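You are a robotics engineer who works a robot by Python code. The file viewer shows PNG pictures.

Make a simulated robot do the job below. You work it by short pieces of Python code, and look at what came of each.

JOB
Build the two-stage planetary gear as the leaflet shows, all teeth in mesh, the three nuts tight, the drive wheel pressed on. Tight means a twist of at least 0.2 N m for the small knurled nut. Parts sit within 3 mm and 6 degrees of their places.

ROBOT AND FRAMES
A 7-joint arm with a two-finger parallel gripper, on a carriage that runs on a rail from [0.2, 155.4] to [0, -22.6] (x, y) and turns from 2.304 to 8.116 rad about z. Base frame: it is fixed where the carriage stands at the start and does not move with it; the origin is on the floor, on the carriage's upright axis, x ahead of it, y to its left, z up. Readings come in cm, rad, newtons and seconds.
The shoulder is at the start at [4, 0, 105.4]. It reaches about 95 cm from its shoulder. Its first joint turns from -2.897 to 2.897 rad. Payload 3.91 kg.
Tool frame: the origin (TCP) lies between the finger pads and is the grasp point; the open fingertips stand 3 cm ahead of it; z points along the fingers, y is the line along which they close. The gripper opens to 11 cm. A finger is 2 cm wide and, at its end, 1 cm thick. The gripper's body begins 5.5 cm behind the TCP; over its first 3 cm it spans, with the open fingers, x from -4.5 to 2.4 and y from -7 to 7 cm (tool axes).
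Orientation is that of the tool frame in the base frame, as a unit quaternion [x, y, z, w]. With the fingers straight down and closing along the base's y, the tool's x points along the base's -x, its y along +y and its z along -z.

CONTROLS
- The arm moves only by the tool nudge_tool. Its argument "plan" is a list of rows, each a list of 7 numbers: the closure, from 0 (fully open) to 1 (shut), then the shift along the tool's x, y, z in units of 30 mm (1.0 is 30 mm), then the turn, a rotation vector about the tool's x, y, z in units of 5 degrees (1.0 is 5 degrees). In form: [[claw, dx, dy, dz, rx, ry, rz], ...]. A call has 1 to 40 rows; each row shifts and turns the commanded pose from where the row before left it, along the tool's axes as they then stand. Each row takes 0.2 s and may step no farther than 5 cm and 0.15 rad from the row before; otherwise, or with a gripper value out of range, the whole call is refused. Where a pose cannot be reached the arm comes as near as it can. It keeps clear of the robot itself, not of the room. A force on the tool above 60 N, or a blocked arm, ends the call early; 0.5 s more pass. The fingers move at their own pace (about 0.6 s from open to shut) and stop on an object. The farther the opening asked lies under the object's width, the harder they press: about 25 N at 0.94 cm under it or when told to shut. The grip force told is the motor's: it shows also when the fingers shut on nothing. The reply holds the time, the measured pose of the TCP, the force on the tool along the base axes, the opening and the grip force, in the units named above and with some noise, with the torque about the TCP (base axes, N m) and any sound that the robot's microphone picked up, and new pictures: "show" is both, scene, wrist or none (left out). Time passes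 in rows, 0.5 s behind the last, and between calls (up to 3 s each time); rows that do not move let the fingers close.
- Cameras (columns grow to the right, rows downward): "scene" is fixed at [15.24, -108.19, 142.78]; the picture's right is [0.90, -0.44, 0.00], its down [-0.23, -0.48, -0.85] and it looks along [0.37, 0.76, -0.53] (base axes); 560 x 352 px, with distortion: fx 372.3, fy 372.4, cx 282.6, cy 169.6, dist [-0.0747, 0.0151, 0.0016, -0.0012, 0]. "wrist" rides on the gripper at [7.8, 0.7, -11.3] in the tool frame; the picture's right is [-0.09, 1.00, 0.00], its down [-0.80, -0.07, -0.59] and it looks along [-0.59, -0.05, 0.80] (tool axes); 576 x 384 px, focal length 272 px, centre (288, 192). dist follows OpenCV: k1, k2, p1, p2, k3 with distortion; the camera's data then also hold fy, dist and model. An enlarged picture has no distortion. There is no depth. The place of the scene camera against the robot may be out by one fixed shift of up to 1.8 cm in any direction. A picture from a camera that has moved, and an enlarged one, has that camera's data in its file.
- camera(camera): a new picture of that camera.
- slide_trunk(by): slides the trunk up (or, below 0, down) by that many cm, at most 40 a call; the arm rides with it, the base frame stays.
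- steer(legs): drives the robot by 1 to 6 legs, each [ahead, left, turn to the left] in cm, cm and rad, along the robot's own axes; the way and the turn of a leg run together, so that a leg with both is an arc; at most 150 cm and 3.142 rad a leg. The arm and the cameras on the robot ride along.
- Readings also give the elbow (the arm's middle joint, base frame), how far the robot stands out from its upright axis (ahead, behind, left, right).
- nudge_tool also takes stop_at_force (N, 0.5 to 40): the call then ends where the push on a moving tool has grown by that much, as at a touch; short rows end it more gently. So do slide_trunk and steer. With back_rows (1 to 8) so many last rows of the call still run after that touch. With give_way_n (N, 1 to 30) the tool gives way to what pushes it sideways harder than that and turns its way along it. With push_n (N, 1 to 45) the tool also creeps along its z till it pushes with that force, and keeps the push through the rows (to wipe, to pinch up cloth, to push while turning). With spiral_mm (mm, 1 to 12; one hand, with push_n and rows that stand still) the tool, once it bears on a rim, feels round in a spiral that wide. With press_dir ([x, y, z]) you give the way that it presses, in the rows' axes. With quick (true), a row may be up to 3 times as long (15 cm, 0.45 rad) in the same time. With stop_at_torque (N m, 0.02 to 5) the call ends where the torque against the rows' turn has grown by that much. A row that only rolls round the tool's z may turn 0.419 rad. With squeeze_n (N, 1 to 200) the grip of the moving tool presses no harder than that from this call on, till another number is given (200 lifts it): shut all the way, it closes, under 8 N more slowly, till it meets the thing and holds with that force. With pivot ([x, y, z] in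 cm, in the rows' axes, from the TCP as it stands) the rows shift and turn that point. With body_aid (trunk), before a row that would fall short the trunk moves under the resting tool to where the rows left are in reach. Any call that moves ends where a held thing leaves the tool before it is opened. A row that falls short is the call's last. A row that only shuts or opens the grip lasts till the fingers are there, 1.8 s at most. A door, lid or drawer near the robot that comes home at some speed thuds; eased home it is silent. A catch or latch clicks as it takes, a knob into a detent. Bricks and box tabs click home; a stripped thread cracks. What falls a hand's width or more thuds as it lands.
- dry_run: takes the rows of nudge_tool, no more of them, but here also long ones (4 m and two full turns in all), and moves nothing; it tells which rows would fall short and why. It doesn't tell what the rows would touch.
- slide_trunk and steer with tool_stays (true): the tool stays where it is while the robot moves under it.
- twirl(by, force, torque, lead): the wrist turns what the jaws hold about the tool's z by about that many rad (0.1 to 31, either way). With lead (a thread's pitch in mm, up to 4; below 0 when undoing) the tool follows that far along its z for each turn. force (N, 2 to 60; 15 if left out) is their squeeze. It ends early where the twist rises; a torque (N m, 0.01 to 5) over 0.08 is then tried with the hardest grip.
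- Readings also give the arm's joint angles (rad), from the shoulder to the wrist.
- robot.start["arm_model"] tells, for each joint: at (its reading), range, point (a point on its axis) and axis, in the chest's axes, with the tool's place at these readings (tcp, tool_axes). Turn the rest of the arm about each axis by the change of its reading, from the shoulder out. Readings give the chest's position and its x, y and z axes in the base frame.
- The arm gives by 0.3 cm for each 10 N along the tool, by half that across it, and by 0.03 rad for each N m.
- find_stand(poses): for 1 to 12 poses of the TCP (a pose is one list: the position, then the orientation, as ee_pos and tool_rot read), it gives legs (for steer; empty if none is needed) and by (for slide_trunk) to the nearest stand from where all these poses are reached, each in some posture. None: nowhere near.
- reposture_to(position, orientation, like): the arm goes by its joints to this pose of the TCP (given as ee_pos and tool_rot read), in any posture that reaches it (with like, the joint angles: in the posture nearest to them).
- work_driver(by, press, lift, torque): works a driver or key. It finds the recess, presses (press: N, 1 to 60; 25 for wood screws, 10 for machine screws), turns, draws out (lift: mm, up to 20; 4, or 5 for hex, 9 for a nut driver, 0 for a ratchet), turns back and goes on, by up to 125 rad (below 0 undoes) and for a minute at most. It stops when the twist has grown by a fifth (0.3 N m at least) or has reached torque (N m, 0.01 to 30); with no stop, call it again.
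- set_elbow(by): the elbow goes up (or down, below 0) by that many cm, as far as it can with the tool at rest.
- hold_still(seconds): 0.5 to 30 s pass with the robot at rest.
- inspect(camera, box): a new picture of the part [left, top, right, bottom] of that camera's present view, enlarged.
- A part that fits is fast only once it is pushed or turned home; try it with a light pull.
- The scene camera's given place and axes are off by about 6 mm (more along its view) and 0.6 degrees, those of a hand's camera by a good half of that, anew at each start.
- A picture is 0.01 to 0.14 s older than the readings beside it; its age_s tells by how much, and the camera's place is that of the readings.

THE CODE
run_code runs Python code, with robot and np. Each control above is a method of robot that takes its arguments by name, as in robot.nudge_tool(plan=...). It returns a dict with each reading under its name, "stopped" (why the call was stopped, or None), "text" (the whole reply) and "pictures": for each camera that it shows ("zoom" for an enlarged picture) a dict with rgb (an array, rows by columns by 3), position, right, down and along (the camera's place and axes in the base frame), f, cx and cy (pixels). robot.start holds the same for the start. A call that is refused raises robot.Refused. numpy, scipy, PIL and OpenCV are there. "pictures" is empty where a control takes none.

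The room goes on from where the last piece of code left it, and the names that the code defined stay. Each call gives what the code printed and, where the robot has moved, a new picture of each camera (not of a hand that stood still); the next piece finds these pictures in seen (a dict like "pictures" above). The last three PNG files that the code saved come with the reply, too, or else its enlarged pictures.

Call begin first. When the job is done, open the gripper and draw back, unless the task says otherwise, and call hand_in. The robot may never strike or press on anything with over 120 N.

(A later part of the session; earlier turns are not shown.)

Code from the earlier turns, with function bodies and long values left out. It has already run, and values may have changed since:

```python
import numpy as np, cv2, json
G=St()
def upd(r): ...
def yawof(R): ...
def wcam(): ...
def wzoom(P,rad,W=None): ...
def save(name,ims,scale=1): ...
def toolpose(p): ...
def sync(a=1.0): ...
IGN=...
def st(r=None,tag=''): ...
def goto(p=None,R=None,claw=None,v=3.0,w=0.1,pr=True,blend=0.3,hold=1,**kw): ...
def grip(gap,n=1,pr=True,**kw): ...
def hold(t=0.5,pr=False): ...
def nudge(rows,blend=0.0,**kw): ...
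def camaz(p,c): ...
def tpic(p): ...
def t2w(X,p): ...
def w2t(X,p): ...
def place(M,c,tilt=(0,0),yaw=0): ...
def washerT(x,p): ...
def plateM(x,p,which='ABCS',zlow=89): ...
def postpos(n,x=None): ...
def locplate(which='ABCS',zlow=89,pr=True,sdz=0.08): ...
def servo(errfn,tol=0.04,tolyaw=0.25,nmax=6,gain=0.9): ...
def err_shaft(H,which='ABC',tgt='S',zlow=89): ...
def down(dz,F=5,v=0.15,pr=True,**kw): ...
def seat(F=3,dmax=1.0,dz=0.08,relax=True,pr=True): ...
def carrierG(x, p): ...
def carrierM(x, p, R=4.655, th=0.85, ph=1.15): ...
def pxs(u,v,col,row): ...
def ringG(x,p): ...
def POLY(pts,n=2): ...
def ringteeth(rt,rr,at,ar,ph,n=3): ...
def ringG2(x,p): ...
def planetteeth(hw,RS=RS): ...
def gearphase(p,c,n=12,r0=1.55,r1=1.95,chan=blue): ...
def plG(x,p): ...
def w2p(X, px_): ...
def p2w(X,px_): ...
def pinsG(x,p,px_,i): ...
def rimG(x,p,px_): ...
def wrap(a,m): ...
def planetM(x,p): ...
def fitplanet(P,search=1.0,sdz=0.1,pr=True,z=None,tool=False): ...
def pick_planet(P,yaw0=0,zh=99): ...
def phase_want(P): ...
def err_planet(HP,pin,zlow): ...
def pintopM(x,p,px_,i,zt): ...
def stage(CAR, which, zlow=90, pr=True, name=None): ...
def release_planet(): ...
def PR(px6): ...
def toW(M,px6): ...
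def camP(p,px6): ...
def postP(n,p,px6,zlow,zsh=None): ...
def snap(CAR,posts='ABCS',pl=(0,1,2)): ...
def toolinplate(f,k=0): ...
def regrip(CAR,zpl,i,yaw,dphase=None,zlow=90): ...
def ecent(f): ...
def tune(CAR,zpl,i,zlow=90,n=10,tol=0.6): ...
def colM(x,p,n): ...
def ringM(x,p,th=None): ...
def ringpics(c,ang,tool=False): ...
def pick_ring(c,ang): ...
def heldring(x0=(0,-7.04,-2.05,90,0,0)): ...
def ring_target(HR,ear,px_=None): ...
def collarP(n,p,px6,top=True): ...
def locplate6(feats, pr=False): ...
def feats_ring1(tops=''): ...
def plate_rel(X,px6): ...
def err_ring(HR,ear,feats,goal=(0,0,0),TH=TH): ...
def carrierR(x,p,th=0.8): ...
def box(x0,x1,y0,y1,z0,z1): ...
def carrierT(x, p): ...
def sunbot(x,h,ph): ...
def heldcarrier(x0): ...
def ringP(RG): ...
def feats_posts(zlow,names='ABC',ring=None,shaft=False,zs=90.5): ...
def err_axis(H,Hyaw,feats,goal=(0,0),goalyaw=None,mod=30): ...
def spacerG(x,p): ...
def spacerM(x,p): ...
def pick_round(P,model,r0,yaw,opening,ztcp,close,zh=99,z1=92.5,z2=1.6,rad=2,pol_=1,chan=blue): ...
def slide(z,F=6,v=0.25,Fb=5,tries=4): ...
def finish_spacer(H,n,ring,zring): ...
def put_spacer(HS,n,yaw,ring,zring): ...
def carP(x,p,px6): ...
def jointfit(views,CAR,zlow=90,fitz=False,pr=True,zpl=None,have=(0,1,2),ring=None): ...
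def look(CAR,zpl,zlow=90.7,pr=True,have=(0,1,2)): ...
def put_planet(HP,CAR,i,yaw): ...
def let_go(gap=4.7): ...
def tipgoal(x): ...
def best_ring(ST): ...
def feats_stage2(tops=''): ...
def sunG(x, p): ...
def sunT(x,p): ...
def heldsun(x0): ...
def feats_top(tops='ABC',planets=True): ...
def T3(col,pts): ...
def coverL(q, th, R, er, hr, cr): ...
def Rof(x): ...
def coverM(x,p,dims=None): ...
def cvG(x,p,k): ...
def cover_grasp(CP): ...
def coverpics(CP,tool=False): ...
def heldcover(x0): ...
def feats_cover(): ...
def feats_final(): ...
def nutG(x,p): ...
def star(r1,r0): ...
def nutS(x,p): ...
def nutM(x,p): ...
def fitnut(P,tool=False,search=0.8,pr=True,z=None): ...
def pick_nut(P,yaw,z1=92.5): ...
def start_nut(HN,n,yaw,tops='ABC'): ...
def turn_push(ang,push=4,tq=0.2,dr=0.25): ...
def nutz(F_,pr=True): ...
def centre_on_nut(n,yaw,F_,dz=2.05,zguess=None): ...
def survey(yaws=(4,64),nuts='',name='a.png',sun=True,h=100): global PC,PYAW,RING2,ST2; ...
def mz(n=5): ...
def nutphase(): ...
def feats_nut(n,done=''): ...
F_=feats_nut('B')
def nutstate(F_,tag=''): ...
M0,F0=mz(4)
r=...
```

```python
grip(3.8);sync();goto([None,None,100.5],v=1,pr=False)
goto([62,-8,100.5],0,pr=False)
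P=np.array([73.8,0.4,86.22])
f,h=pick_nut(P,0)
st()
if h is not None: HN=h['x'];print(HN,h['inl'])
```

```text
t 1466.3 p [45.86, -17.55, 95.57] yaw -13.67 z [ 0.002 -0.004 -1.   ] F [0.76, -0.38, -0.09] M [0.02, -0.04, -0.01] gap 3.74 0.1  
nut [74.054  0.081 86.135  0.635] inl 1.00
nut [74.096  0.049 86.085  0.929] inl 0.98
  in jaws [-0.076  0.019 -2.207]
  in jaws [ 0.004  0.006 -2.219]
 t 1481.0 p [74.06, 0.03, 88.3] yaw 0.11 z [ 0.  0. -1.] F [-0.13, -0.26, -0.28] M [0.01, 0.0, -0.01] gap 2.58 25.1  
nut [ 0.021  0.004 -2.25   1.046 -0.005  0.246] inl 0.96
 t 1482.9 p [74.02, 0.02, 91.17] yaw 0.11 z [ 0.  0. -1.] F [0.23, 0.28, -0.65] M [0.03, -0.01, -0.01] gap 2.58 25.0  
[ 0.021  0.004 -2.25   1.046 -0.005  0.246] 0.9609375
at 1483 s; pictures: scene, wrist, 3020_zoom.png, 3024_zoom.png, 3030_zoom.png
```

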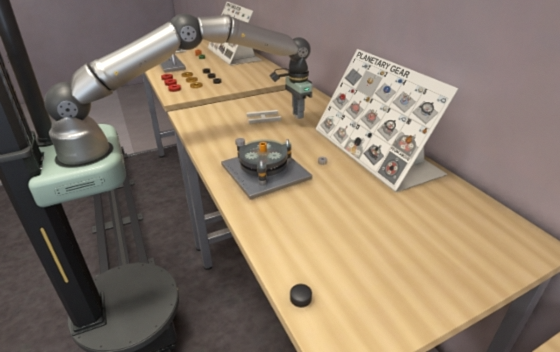

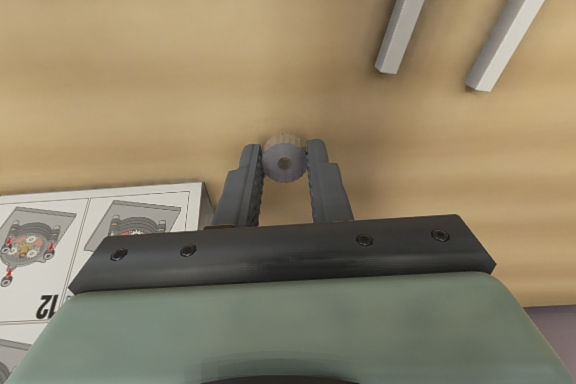

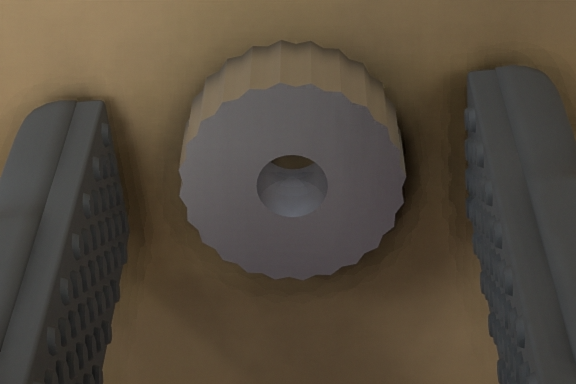

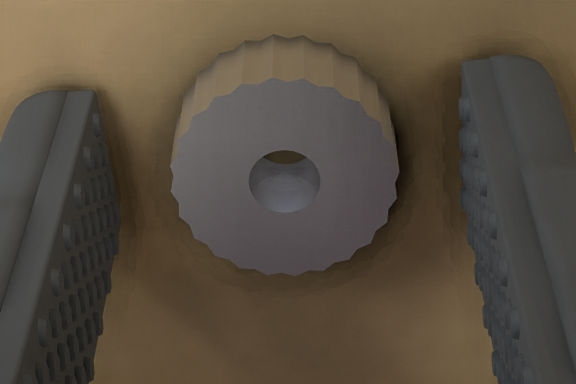

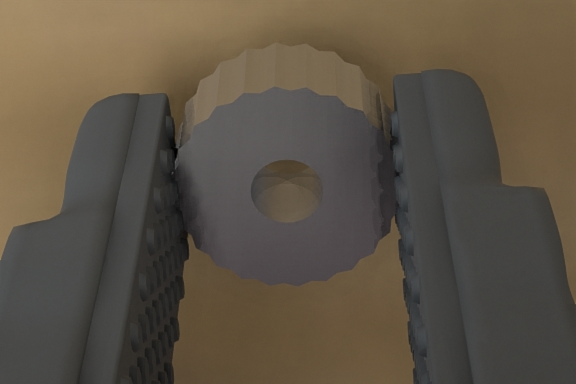

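```python
PC=np.array([50.29,-24.12]);PYAW=3.47
goto([None,None,96],pr=False)
res=start_nut(HN,'C',50,tops='AC');print(res is not None);st()
if res: H,F_=res
wcam();save('a.png',[wzoom(G.p+G.R[:,2]*3,3.0)],1.3)
```

```text
at [ 7.823 -0.113 93.765] ang 46.31 inl 0.78  err [-0.03   0.111] yaw 0.00
  at [ 7.792  0.024 93.748] ang 46.32 inl 0.77  err [ 0.01  -0.023] yaw 0.00
True
 t 1491.8 p [57.95, -23.54, 97.33] yaw 49.69 z [ 0.004 -0.    -1.   ] F [0.36, 0.06, -0.77] M [-0.03, 0.01, 0.03] gap 2.58 25.3
at 1492 s; pictures: scene, wrist, a.png
```

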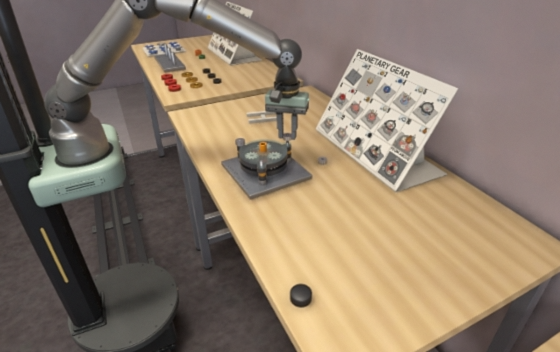

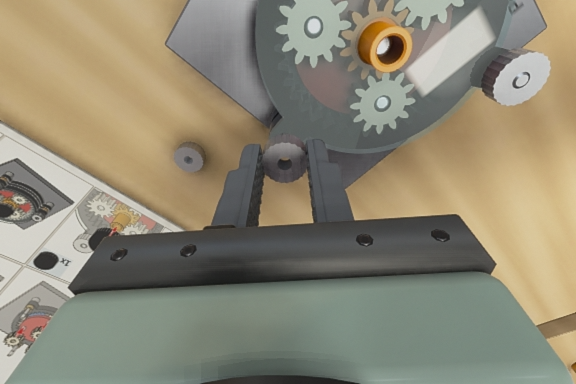

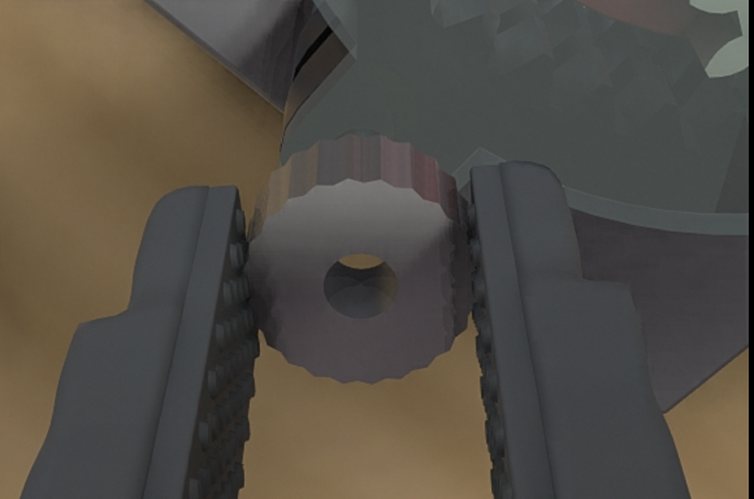

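```python
print(seat(3,1.2,0.07));G.nz=HN[2];c=nutz(F_)
```

```text
seat [(97.11, [0.12, 0.11, -0.67]), (97.11, [-0.27, 0.15, -0.58]), (97.11, [-0.22, -0.09, -0.66]), (96.98, [0.15, 0.08, -0.42]), (96.94, [0.16, 0.01, -0.71]), (96.94, [-0.21, -0.19, -0.42]), (96.8, [-0.02, 0.04, -0.53]), (96.78, [0.08, 0.17, -0.45]), (96.78, [0.18, 0.1, -0.5]), (96.57, [-0.05, -0.3, -0.58]), (96.46, [-0.03, -0.05, -0.49]), (96.47, [-0.36, -0.07, -0.46]), (96.3, [-0.69, -0.61, -1.38]), (96.3, [0.01, -0.3, -0.26]), (96.3, [0.27, -0.04, 2.57]), (96.3, [0.01, -0.01, 2.58]), (96.3, [0.24, -0.01, 4.51])]
True
nut in hand [ 0.014  0.003 -2.278  0.604  0.103  0.382] 0.98 top in plate frame [ 7.77  -0.018 93.957] bottom over cover 0.517 plate inl 0.77 F [-0.29, 0.58, 4.68] M [-0.02, 0.02, 0.02]
at 1511 s; pictures: scene, wrist, 3076_zoom.png, 3077_zoom.png, 3078_zoom.png
```

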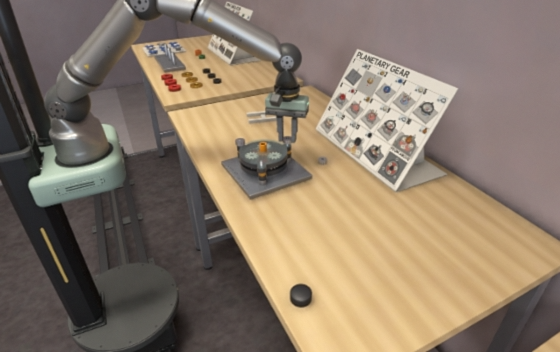

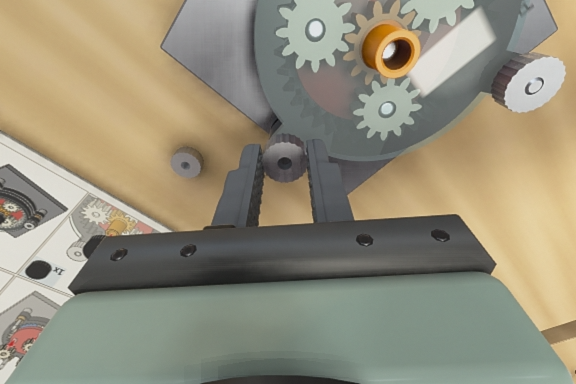

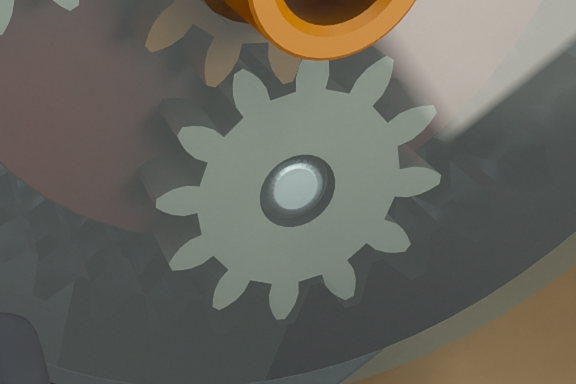

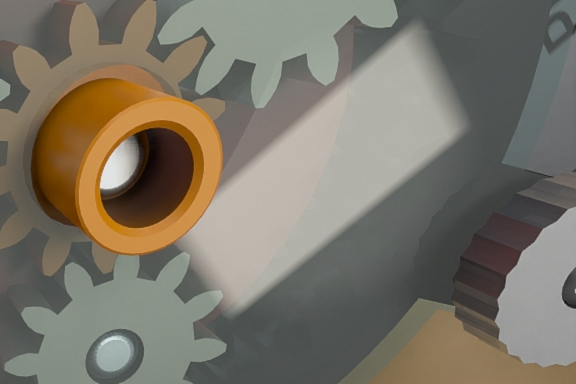

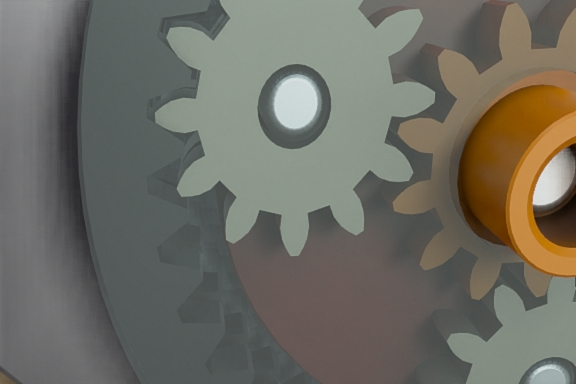

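```python
for k in range(3):
    r=turn_push(1.5)
    print(r.get('joints allow a turn about the tool\'s z of'))
    if r['stopped']: break
    hold(0.5,True)
```

```text
t 1512.5 p [58.0, -23.57, 96.16] yaw -35.89 z [ 0.001  0.002 -1.   ] F [0.5, 0.1, 5.1] M [0.02, 0.04, 0.05] gap 2.58 24.9  
[3.491, -3.665]
 t 1513.0 p [58.0, -23.57, 96.16] yaw -35.89 z [ 0.001  0.002 -1.   ] F [0.39, 0.1, 5.17] M [-0.01, -0.02, 0.03] gap 2.58 25.0  
 t 1514.7 p [57.99, -23.56, 96.19] yaw -122.26 z [ 0.004  0.005 -1.   ] F [0.8, 1.3, 2.0] M [0.0, -0.01, 0.03] gap 2.58 24.7  
[1.92, -5.236]
 t 1515.2 p [57.99, -23.56, 96.19] yaw -122.26 z [ 0.004  0.005 -1.   ] F [0.14, 0.73, 2.87] M [-0.02, 0.01, 0.0] gap 2.58 24.8  
 t 1516.8 p [57.99, -23.61, 96.15] yaw 151.98 z [ 0.006 -0.001 -1.   ] F [1.5, -2.7, 2.8] M [-0.08, -0.09, 0.03] gap 2.58 24.9  
[0.349, -6.283]
 t 1517.3 p [57.99, -23.61, 96.15] yaw 151.98 z [ 0.006 -0.001 -1.   ] F [2.5, -1.56, 2.5] M [-0.05, -0.07, 0.06] gap 2.58 25.3
at 1517 s; pictures: scene, wrist
```

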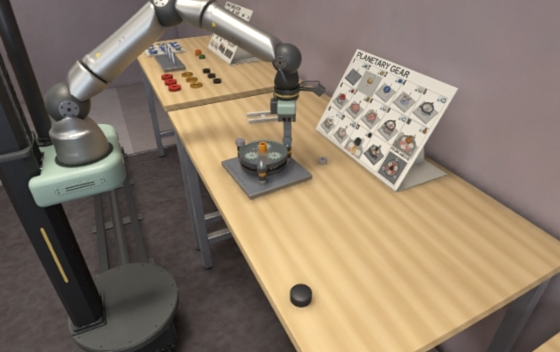

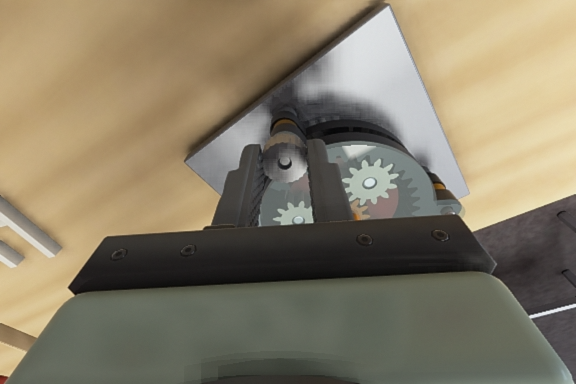

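```python
def back(deg):
    n=int(np.ceil(abs(deg)/11.0));rows=[[G.claw,0,0,0,0,0,-deg/n/5]]*n+[[G.claw,0,0,0,0,0,0]]
    r=nudge(rows,stop_at_force=None) if False else nudge(rows)
    return r
def room():
    return G.last.get("joints allow a turn about the tool's z of")
def fwd(deg,tq=0.12,step=8.0,lead=0.128):
    n=int(np.ceil(deg/step));rows=[[G.claw,0,0,lead*deg/360/n/3,0,0,deg/n/5]]*n
    y0=G.last['joint angles'][6];r=nudge(rows,stop_at_torque=tq);st(r,'turned %.0f'%np.degrees(r['joint angles'][6]-y0));return r
grip(3.9);sync()
back(129);back(129);st()
zt=centre_on_nut('C',50,F_)
```

```text
t 1518.3 p [57.99, -23.6, 96.14] yaw 151.76 z [ 0.006  0.    -1.   ] F [-0.13, 0.07, 0.11] M [0.02, -0.03, -0.04] gap 3.91 0.1  
 t 1524.0 p [57.99, -23.47, 95.95] yaw 50.31 z [ 0.002  0.001 -1.   ] F [0.0, -0.4, -0.4] M [0.02, 0.03, -0.02] gap 3.91 0.1  
nut top 93.803 (free fit 93.790) bottom over cover 0.363 inl 1.00
  tool off [ 0.023  0.019 -0.153] inl 0.78
  tool off [ 0.021  0.021 -0.004] inl 0.80
at 1526 s; pictures: scene, wrist, 3104_zoom.png, 3105_zoom.png, 3106_zoom.png
```

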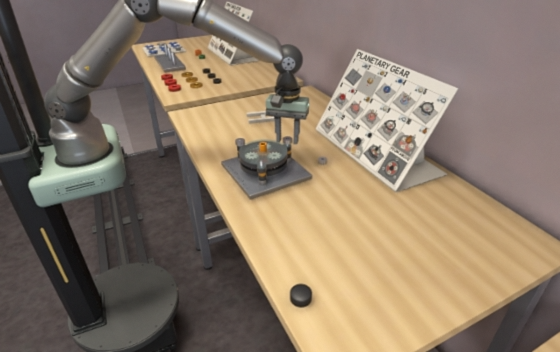

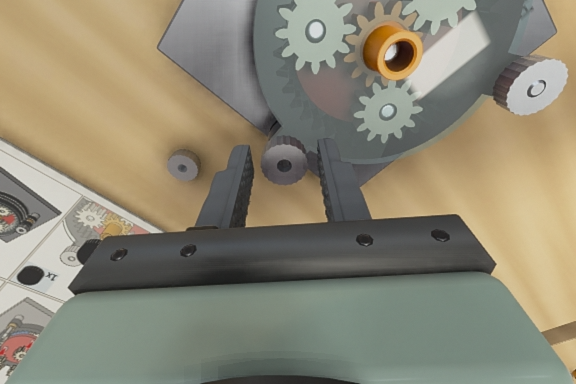

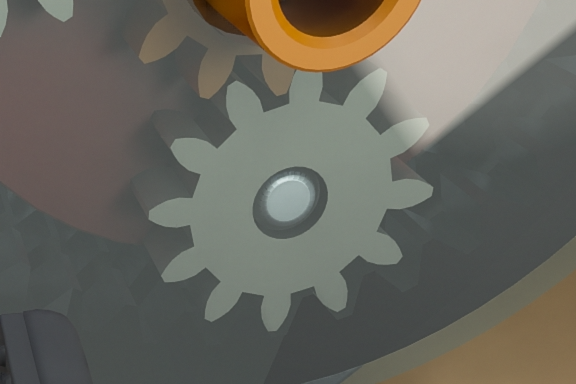

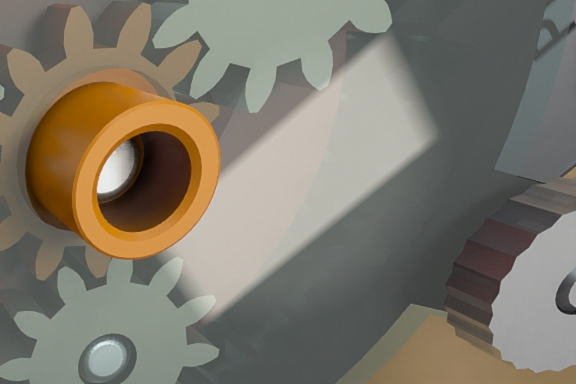

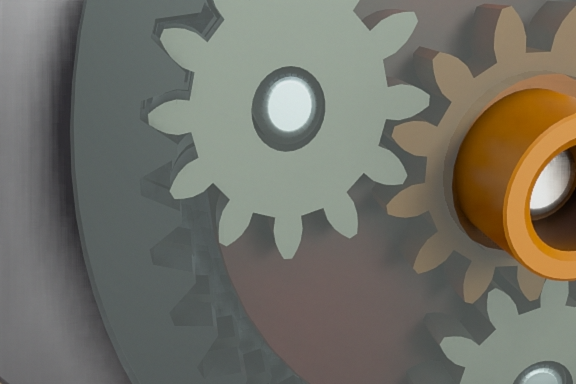

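```python
def stroke(n,Y0,F_,deg=220,tq=0.13):
    grip(1.7,n=1,pr=False);hold(0.5)
    j0=G.last['joint angles'][6]
    r=fwd(deg,tq);s=r['stopped'];r=hold(0.5);print('   rest M',r['moment'],'F',r['mean force'])
    turned=abs(np.degrees(r['joint angles'][6]-j0))
    grip(3.9,pr=False);sync()
    if turned>130: back(turned/2);back(turned/2)
    elif turned>3: back(turned)
    zt=centre_on_nut(n,Y0,F_)
    return s,zt
for k in range(3):
    s,zt=stroke('C',50,F_)
    if s: break
```

```text
turned 195 t 1533.8 p [58.12, -23.58, 95.8] yaw -169.79 z [-0.006  0.003 -1.   ] F [-0.9, -0.5, -2.0] M [-0.02, 0.03, -0.01] gap 2.68 23.9  
   rest M [-0.01, -0.02, -0.05] F [-0.61, 0.51, -2.37]
nut top 93.739 (free fit 93.777) bottom over cover 0.299 inl 1.00
  tool off [ 0.011 -0.042 -0.038] inl 0.78
turned 195 t 1549.3 p [58.11, -23.54, 95.7] yaw -170.02 z [-0.002 -0.    -1.   ] F [0.5, 0.1, 0.2] M [-0.01, -0.01, 0.06] gap 2.58 23.4  
   rest M [0.0, 0.01, -0.04] F [-0.21, 0.18, 0.16]
nut top 93.663 (free fit 93.747) bottom over cover 0.223 inl 0.98
  tool off [ 0.009 -0.071 -0.144] inl 0.77
  tool off [-0.046  0.07  -0.012] inl 0.76
  tool off [ 0.057  0.02  -0.048] inl 0.78
  tool off [ 0.01  -0.072  0.066] inl 0.79
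  tool off [ 0.056  0.021 -0.043] inl 0.78
  tool off [0.055 0.023 0.078] inl 0.77
turned 195 t 1569.7 p [58.04, -23.67, 95.65] yaw -170.24 z [ 0.002  0.    -1.   ] F [-3.3, -2.0, 0.6] M [0.07, 0.13, 0.02] gap 2.61 22.8  
   rest M [0.06, 0.14, -0.01] F [-3.07, -1.43, -0.09]
nut top 93.582 (free fit 93.670) bottom over cover 0.142 inl 1.00
  tool off [-0.02   0.036 -0.159] inl 0.79
  tool off [-0.064 -0.054 -0.005] inl 0.77
  tool off [-0.021  0.036 -0.009] inl 0.78
at 1580 s; pictures: scene, wrist, 3209_zoom.png, 3210_zoom.png, 3211_zoom.png
```

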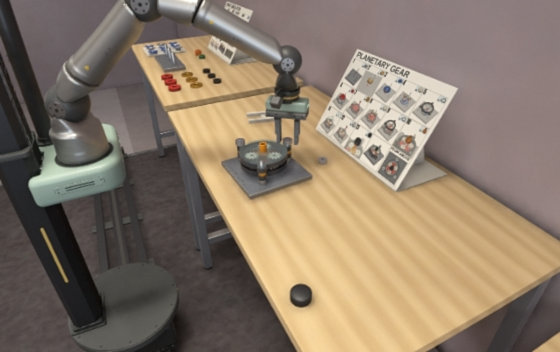

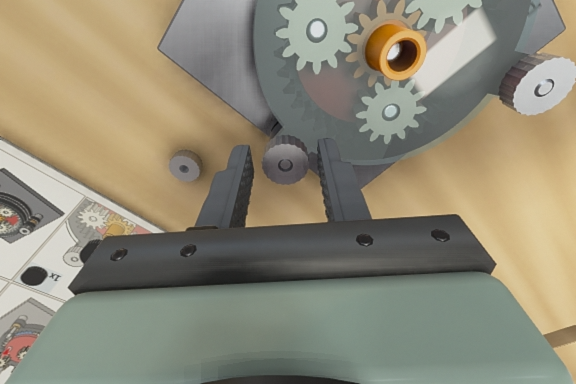

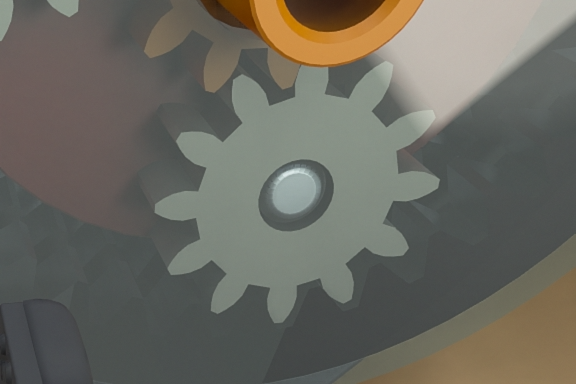

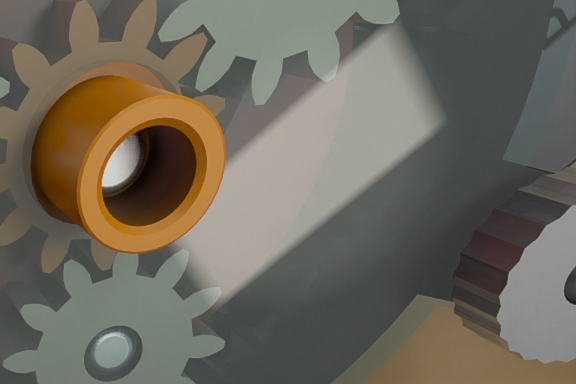

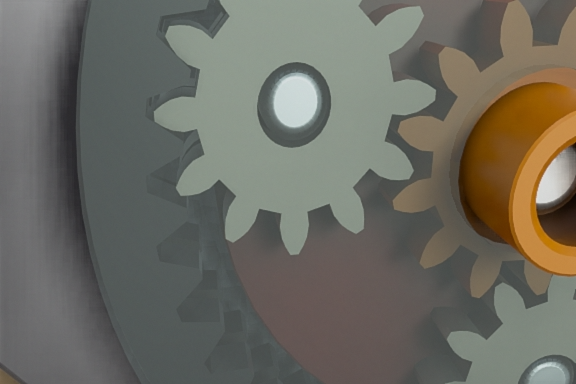

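```python
for k in range(4):
    s,zt=stroke('C',50,F_)
    if s: break
hold();wcam();print(locplate6(F_)['x'])
```

```text
turned 195 t 1586.8 p [57.96, -23.65, 95.6] yaw -170.02 z [-0.     0.002 -1.   ] F [0.3, 0.1, 0.1] M [-0.01, 0.0, 0.01] gap 2.66 24.1  
   rest M [0.01, 0.0, -0.02] F [0.2, 0.0, 0.0]
nut top 93.494 (free fit 93.546) bottom over cover 0.054 inl 0.98
  tool off [-0.044 -0.    -0.059] inl 0.74
turned 195 t 1601.3 p [57.92, -23.66, 95.57] yaw -170.48 z [-0.004 -0.004 -1.   ] F [-5.6, -0.9, -0.3] M [-0.07, 0.05, 0.06] gap 2.63 24.7  
   rest M [-0.03, 0.05, 0.03] F [-4.84, -1.19, 0.14]
nut top 93.429 (free fit 93.483) bottom over cover -0.011 inl 0.99
  tool off [-0.023 -0.043 -0.079] inl 0.76
turned 58 t 1613.6 p [57.99, -23.67, 95.58] yaw -15.17 z [ 0.006 -0.001 -1.   ] F [0.2, -0.4, 0.5] M [0.01, -0.01, -0.11] gap 2.6 21.6 STOP: stopped in row 9: the torque grew by the amount asked; the commanded pose is now the measured one [('stopped in row 9', 'the torque grew by the amount asked; the commanded pose is now the measured one')]
   rest M [0.04, 0.04, -0.11] F [0.02, -0.26, 0.3]
nut top 93.411 (free fit 93.470) bottom over cover -0.029 inl 0.99
  tool off [-0.042 -0.003 -0.094] inl 0.76
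[ 50.247 -24.05    0.025   3.462   0.061  -0.104]
at 1619 s; pictures: scene, wrist, 3263_zoom.png, 3264_zoom.png, 3265_zoom.png
```

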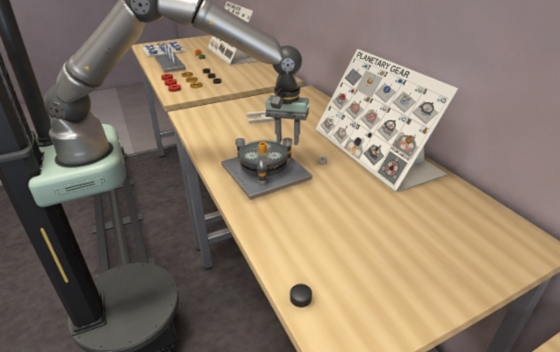

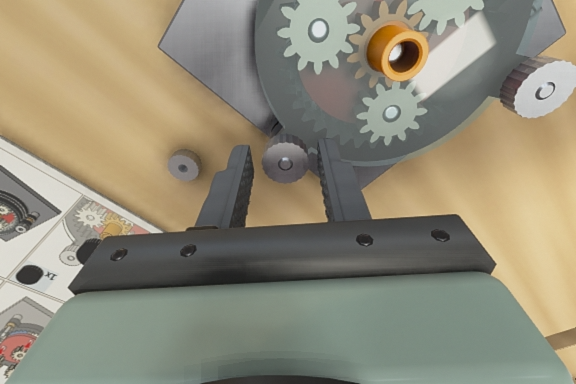

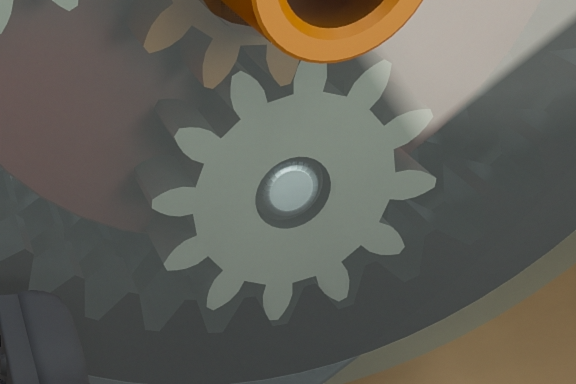

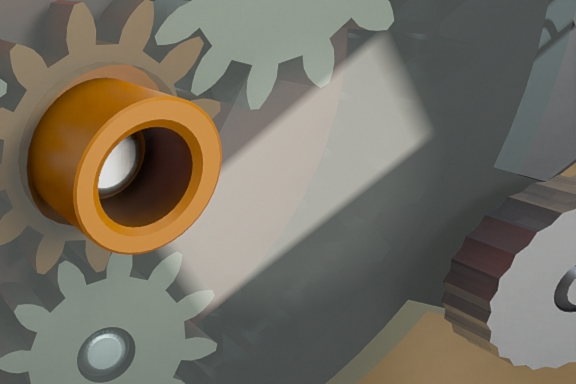

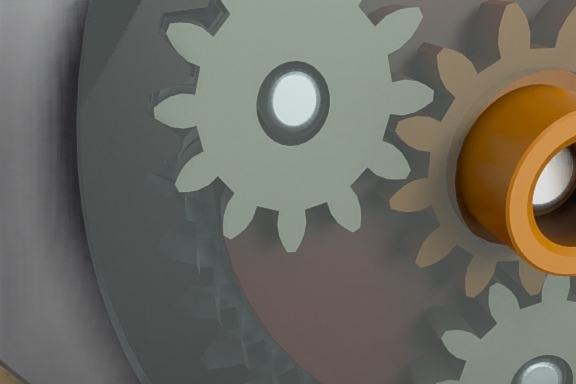

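```python
def nstate(F_):
    wcam();f=locplate6(F_);px6=f['x'];h=fitnut(np.array([0,0,G.nz]),True,0.3,pr=False);ty=yawof(toolpose(G.W)[1])
    return (h['x'][3]+ty-px6[3])%15,px6,h
def tighten(F_,n=8,stp=5.0,lim=0.4):
    ph0,px6,h=nstate(F_);tot=0
    for k in range(n):
        r=nudge([[G.claw,0,0,0,0,0,stp/4/5]]*4,stop_at_torque=0.38);M=r['moment'][2]
        ph,px6,h=nstate(F_);d=wrap(ph0-ph-stp/2,15)+stp/2;tot+=d;ph0=ph
        print('step %d Mz %.2f F %s gap %.2f nut turned %.1f (sum %.1f) plate %s'%(k,M,r['ft_force'],r['finger_gap'],d,tot,px6[[0,1,3]]),r['stopped'] or '',[(q,r[q]) for q in r if q not in IGN] or '')
        if r['stopped'] or M>lim: break
grip(0,n=2);tighten(F_,9)
```

```text
t 1619.3 p [58.02, -23.62, 95.71] yaw 50.41 z [-0.001 -0.003 -1.   ] F [-0.64, 0.71, 0.37] M [0.02, 0.01, -0.03] gap 2.61 25.2  
step 0 Mz 0.13 F [-1.4, 0.0, -0.3] gap 2.62 nut turned 0.1 (sum 0.1) plate [ 50.433 -24.083   3.323]  
step 1 Mz 0.15 F [-3.7, -0.6, -0.1] gap 2.59 nut turned 3.9 (sum 4.0) plate [ 50.161 -24.061   3.147]  
step 2 Mz 0.17 F [-2.2, 0.8, 0.2] gap 2.59 nut turned 3.6 (sum 7.6) plate [ 50.25  -24.063   3.12 ]  
step 3 Mz 0.16 F [-1.3, -1.2, 0.0] gap 2.59 nut turned 4.8 (sum 12.4) plate [ 50.23  -24.089   3.18 ]  
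step 4 Mz 0.17 F [-5.0, 0.1, -0.2] gap 2.59 nut turned 4.9 (sum 17.3) plate [ 50.259 -24.144   3.174]  
step 5 Mz 0.17 F [-0.7, 0.0, -0.2] gap 2.59 nut turned 4.4 (sum 21.7) plate [ 50.347 -24.002   3.06 ]  
step 6 Mz 0.21 F [-0.8, -0.5, 0.3] gap 2.59 nut turned 4.9 (sum 26.6) plate [ 50.322 -24.084   3.109]  
step 7 Mz 0.21 F [0.0, 0.3, -0.1] gap 2.59 nut turned 4.6 (sum 31.2) plate [ 50.296 -24.026   3.193]  
step 8 Mz 0.21 F [-1.9, 0.7, 0.5] gap 2.59 nut turned 4.9 (sum 36.0) plate [ 50.34  -23.998   3.268]
at 1628 s; pictures: scene, wrist, 3330_zoom.png, 3331_zoom.png, 3332_zoom.png
```

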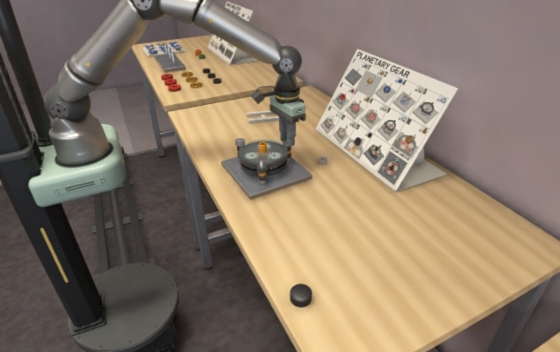

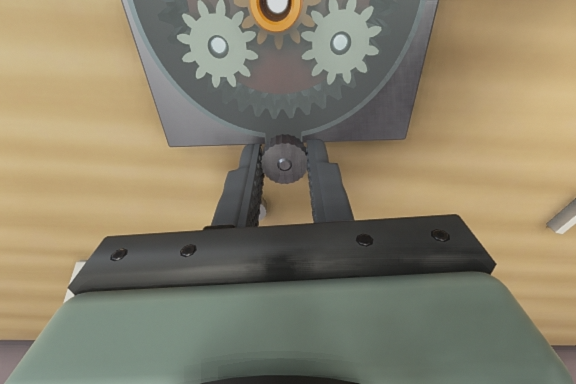

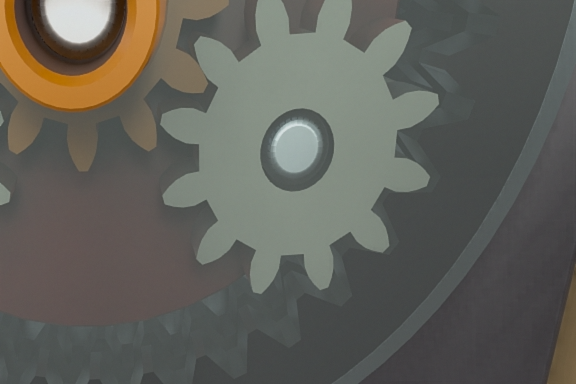

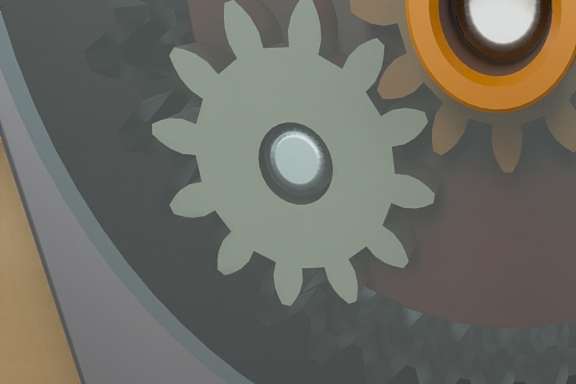

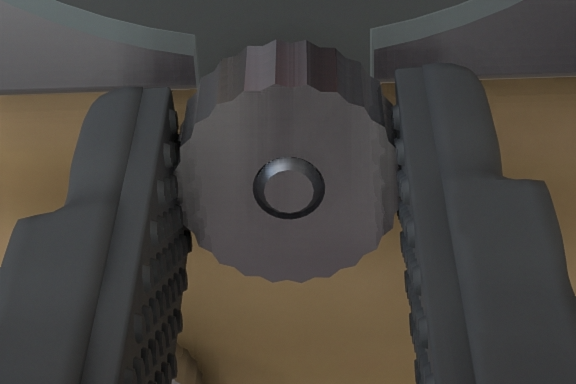

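```python
tighten(F_,13,lim=0.36)
```

```text
step 0 Mz 0.22 F [-2.5, 2.1, -0.3] gap 2.59 nut turned 5.0 (sum 5.0) plate [ 50.242 -24.03    3.235]  
step 1 Mz 0.23 F [-0.3, 1.3, 0.0] gap 2.59 nut turned 4.4 (sum 9.3) plate [ 50.225 -24.089   3.224]  
step 2 Mz 0.26 F [-0.5, -2.9, 0.0] gap 2.59 nut turned 5.4 (sum 14.7) plate [ 50.274 -24.021   3.124]  
step 3 Mz 0.26 F [-0.1, 0.3, 0.4] gap 2.59 nut turned 4.7 (sum 19.4) plate [ 50.2   -24.014   3.249]  
step 4 Mz 0.32 F [-3.4, 0.8, 0.2] gap 2.61 nut turned 4.7 (sum 24.1) plate [ 50.282 -24.075   3.089]  
step 5 Mz 0.28 F [0.0, 0.0, -3.4] gap 2.61 nut turned 5.0 (sum 29.1) plate [ 50.37  -24.015   3.519]  
step 6 Mz 0.30 F [-1.4, -0.1, 0.2] gap 2.61 nut turned 4.5 (sum 33.6) plate [ 50.225 -24.076   3.34 ]  
step 7 Mz 0.35 F [0.1, -0.1, -2.6] gap 2.61 nut turned 4.2 (sum 37.8) plate [ 50.294 -24.017   3.222]  
step 8 Mz 0.23 F [0.0, 0.1, -0.6] gap 2.66 nut turned 1.1 (sum 38.9) plate [ 50.242 -23.978   3.104]  
step 9 Mz 0.15 F [-0.1, -0.5, -0.5] gap 2.69 nut turned 0.3 (sum 39.2) plate [ 50.223 -23.912   3.151]  
step 10 Mz 0.10 F [1.7, -0.3, -0.6] gap 2.68 nut turned -0.1 (sum 39.1) plate [ 50.25  -24.048   3.163]  
step 11 Mz 0.04 F [-0.8, 0.6, 0.1] gap 2.65 nut turned 0.1 (sum 39.3) plate [ 50.28  -23.98    3.336]  
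step 12 Mz 0.07 F [0.0, -1.1, -0.3] gap 2.61 nut turned 0.1 (sum 39.3) plate [ 50.163 -24.052   3.532]
at 1643 s; pictures: scene, wrist, 3430_zoom.png, 3431_zoom.png, 3432_zoom.png
```

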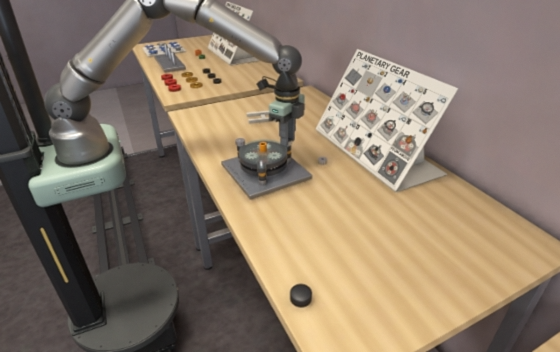

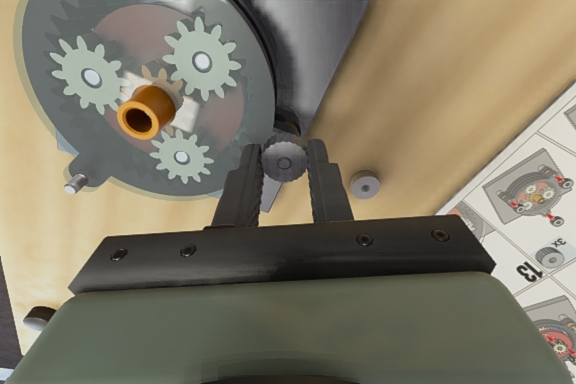

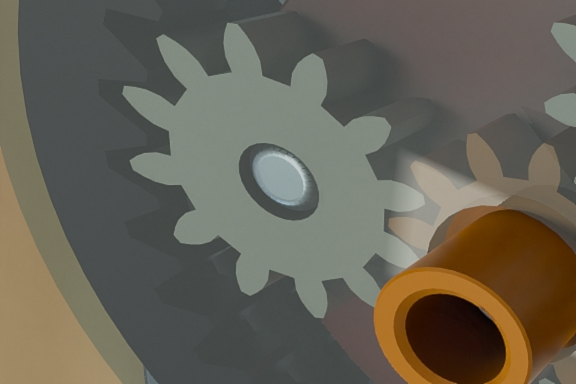

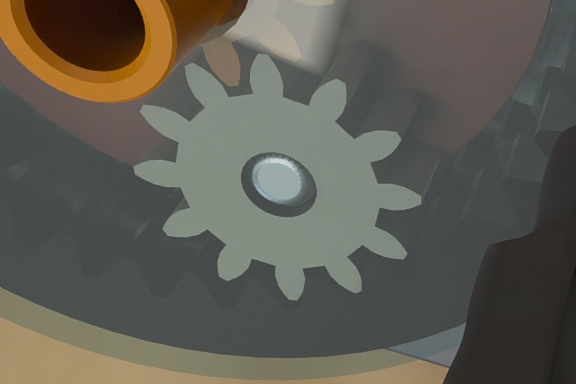

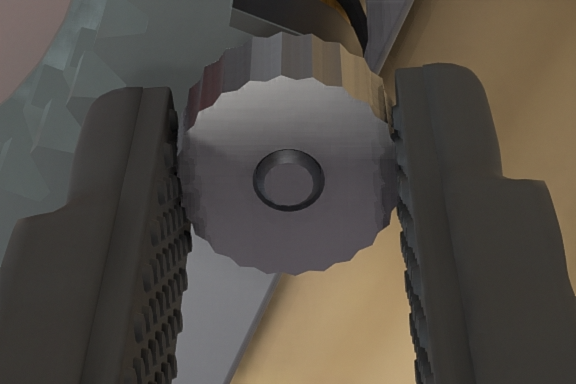

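```python
grip(3.9);sync();goto([None,None,104],v=1,pr=False);goto([56,-12,104],0,pr=False)
r=robot.steer(legs=[[0,-27,0]]);upd(r);sync();print(r['text'])
```

```text
t 1643.2 p [58.04, -23.59, 95.55] yaw -59.59 z [ 0.003 -0.002 -1.   ] F [0.19, 0.0, 0.21] M [0.03, 0.02, -0.03] gap 3.9 0.0  
t: 1650.9
ee_pos: [56.07, -38.78, 104.1]
tool_rot: [0.001, 1.0, 0.0, -0.003]
ft_force: [-0.1, -1.0, 0.1]
moment: [0.0, 0.03, 0.04]
finger_gap: 3.9
gripper_force: 0.0
joint angles: [0.225, 0.476, -0.093, 1.566, 0.045, 1.107, -0.333]
elbow: [23.99, -27.93, 137.58]
trunk travel left (down, up): [-50.0, 9.0]
robot x, y, heading: [-0.26, -22.58, -0.002]
stands out: [61.5, 20.9, 199.4, 21.3]
chest position: [0.0, -23.02, 105.4]
chest axes: [[1.0, -0.0046, -0.0003], [0.0046, 1.0, 0.0], [0.0002, 0.0, 1.0]]
at 1651 s; pictures: scene, wrist
```

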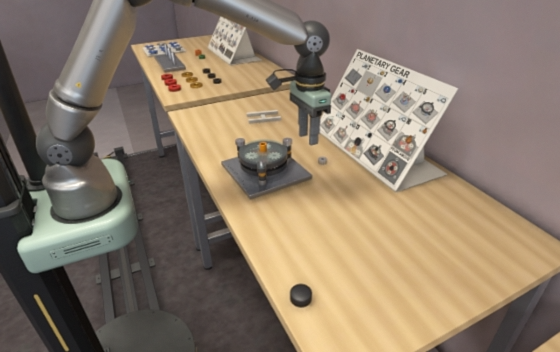

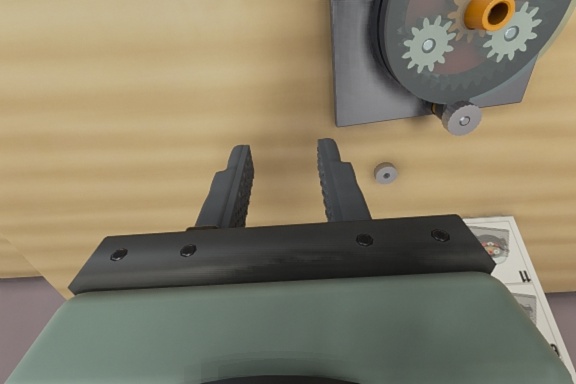

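```python
P=np.array([67.9,-26.2,86.22])
f,h=pick_nut(P,0)
st()
if h is not None: HN=h['x'];print(HN,h['inl'])
```

```text
nut [ 68.145 -26.836  86.183  -5.619] inl 0.98
nut [ 67.991 -26.721  86.07   -5.333] inl 0.99
  in jaws [-0.057 -0.062 -2.083]
  in jaws [ 0.067 -0.012 -2.072]
  in jaws [ 0.067 -0.014 -2.069]
  in jaws [-0.011  0.031 -2.083]
 t 1664.3 p [67.89, -26.86, 88.06] yaw -0.00 z [-0.002 -0.004 -1.   ] F [-0.08, -0.22, -0.15] M [0.02, 0.02, -0.02] gap 2.62 24.6  
nut [ 0.012  0.004 -2.111 -5.47  -0.006  0.24 ] inl 0.98
 t 1666.1 p [68.1, -26.69, 91.15] yaw -0.00 z [-0.002 -0.004 -1.   ] F [0.13, -0.62, -0.49] M [-0.01, -0.01, -0.01] gap 2.62 24.6  
[ 0.012  0.004 -2.111 -5.47  -0.006  0.24 ] 0.984375
at 1666 s; pictures: scene, wrist, 3460_zoom.png, 3464_zoom.png, 3470_zoom.png
```

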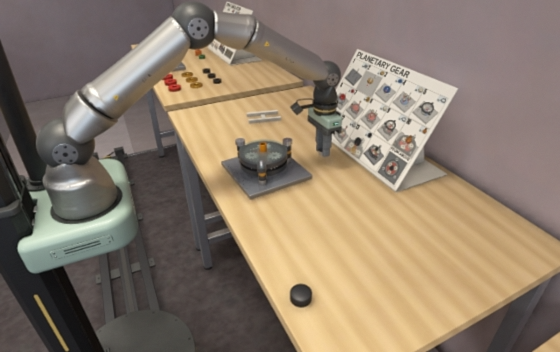

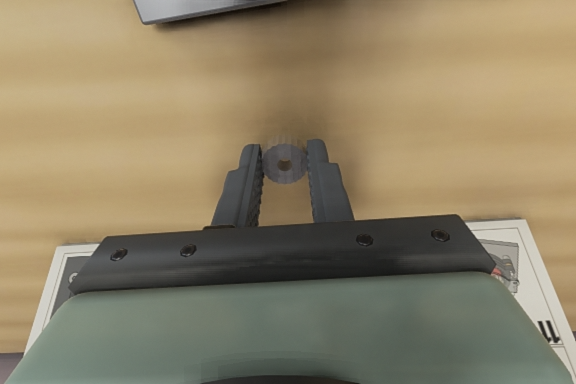

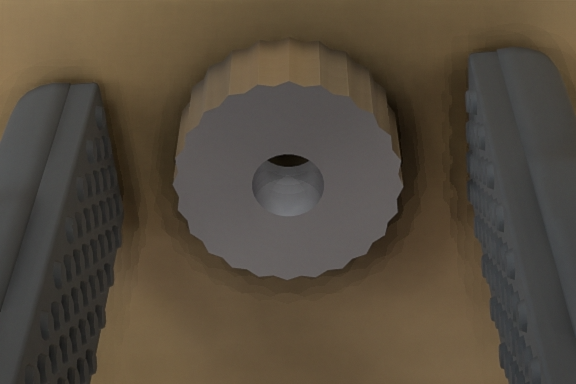

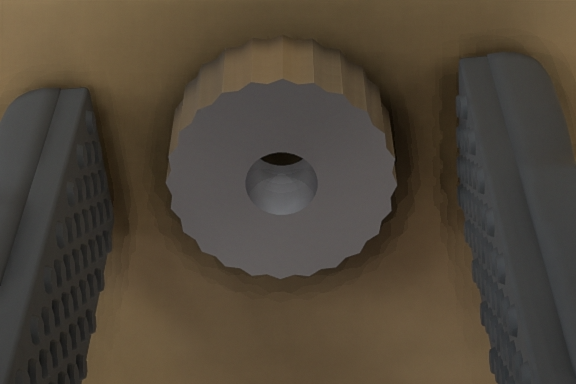

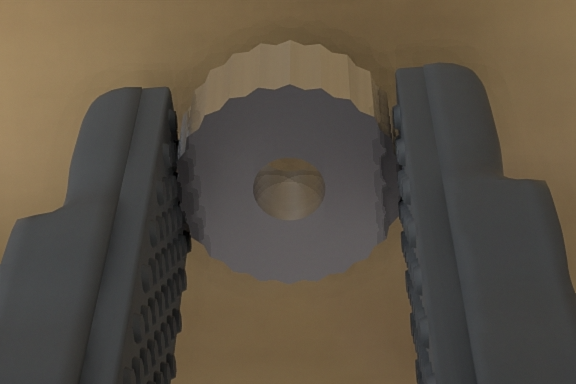

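```python
PC=np.array([50.27,-24.2]);PYAW=3.25
res=start_nut(HN,'A',-55,tops='A');print(res is not None);st()
if res: H,F_=res
wcam();print(locplate6(F_,True)['x']);save('a.png',[wzoom(G.p+G.R[:,2]*3,3.0)],1.3)
```

```text
at [-3.997 -6.872 93.78 ] ang -58.33 inl 0.81  err [0.09  0.122] yaw 0.00
  at [-3.947 -6.784 93.814] ang -58.31 inl 0.81  err [0.045 0.032] yaw 0.00
  at [-3.806 -6.738 93.837] ang -58.34 inl 0.80  err [-0.093 -0.023] yaw 0.00
  at [-3.88  -6.753 93.896] ang -58.32 inl 0.80  err [-0.02  -0.004] yaw 0.00
True
 t 1676.0 p [46.84, -31.03, 97.2] yaw -54.77 z [-0.005 -0.002 -1.   ] F [0.12, -0.2, -0.44] M [0.01, -0.02, -0.01] gap 2.62 24.4  
fit [ 50.288 -24.032  -0.01    3.486   0.039  -0.042] sd [0.004 0.002 0.009 0.027 0.065 0.077] inl 0.80 [(16, 42), (19, 42), (100, 165), (175, 175), (175, 180)]
[ 50.288 -24.032  -0.01    3.486   0.039  -0.042]
at 1676 s; pictures: scene, wrist, a.png
```

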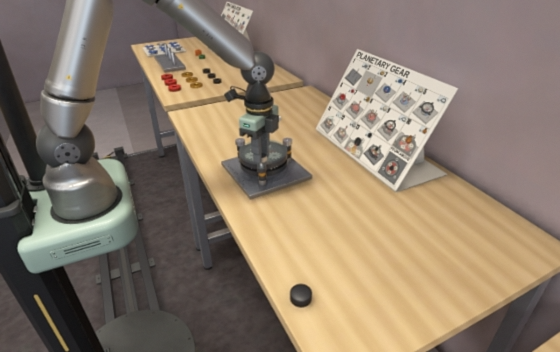

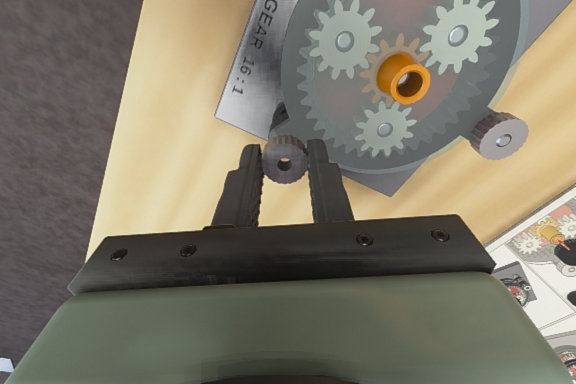

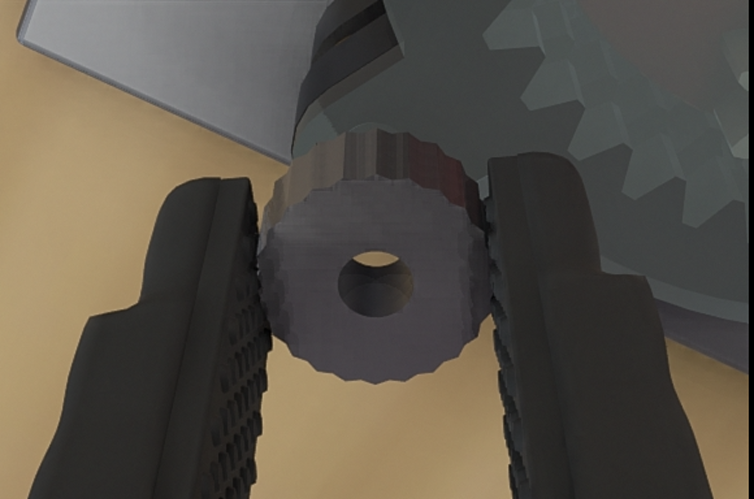

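```python
PC=np.array([50.29,-24.05]);PYAW=3.45
print(seat(3,1.4,0.07));G.nz=HN[2];c=nutz(F_);print(G.last['joint angles'],room())
```

```text
seat [(97.22, [0.17, -0.34, -0.5]), (97.22, [-0.19, -0.21, -0.22]), (96.87, [0.1, -0.29, -0.23]), (96.87, [0.18, 0.06, -0.54]), (96.99, [0.16, -0.09, -0.34]), (96.8, [-0.23, -0.33, -0.36]), (96.65, [-0.27, 0.07, -0.38]), (96.65, [-0.11, 0.21, -0.77]), (96.62, [-0.04, -0.06, -0.36]), (96.5, [0.15, 0.02, -0.42]), (96.49, [0.34, 1.95, -0.31]), (96.37, [0.27, 0.63, -0.28]), (96.37, [0.09, 0.09, -1.14]), (96.15, [0.5, 0.1, -0.66]), (96.15, [-0.02, 0.52, -0.66]), (96.15, [0.75, 2.26, -0.12]), (96.15, [-0.22, 0.78, 2.59]), (96.15, [-3.27, 1.53, 5.15])]
True
nut in hand [-0.025  0.001 -2.143 -2.968  0.14   0.134] 0.97 top in plate frame [-3.918 -6.719 93.999] bottom over cover 0.559 plate inl 0.80 F [-2.7, 2.02, 5.68] M [0.02, 0.03, -0.01]
[-0.056, 0.349, -0.278, 2.046, 0.134, 0.771, 0.651] None
at 1696 s; pictures: scene, wrist, 3537_zoom.png, 3538_zoom.png, 3539_zoom.png
```

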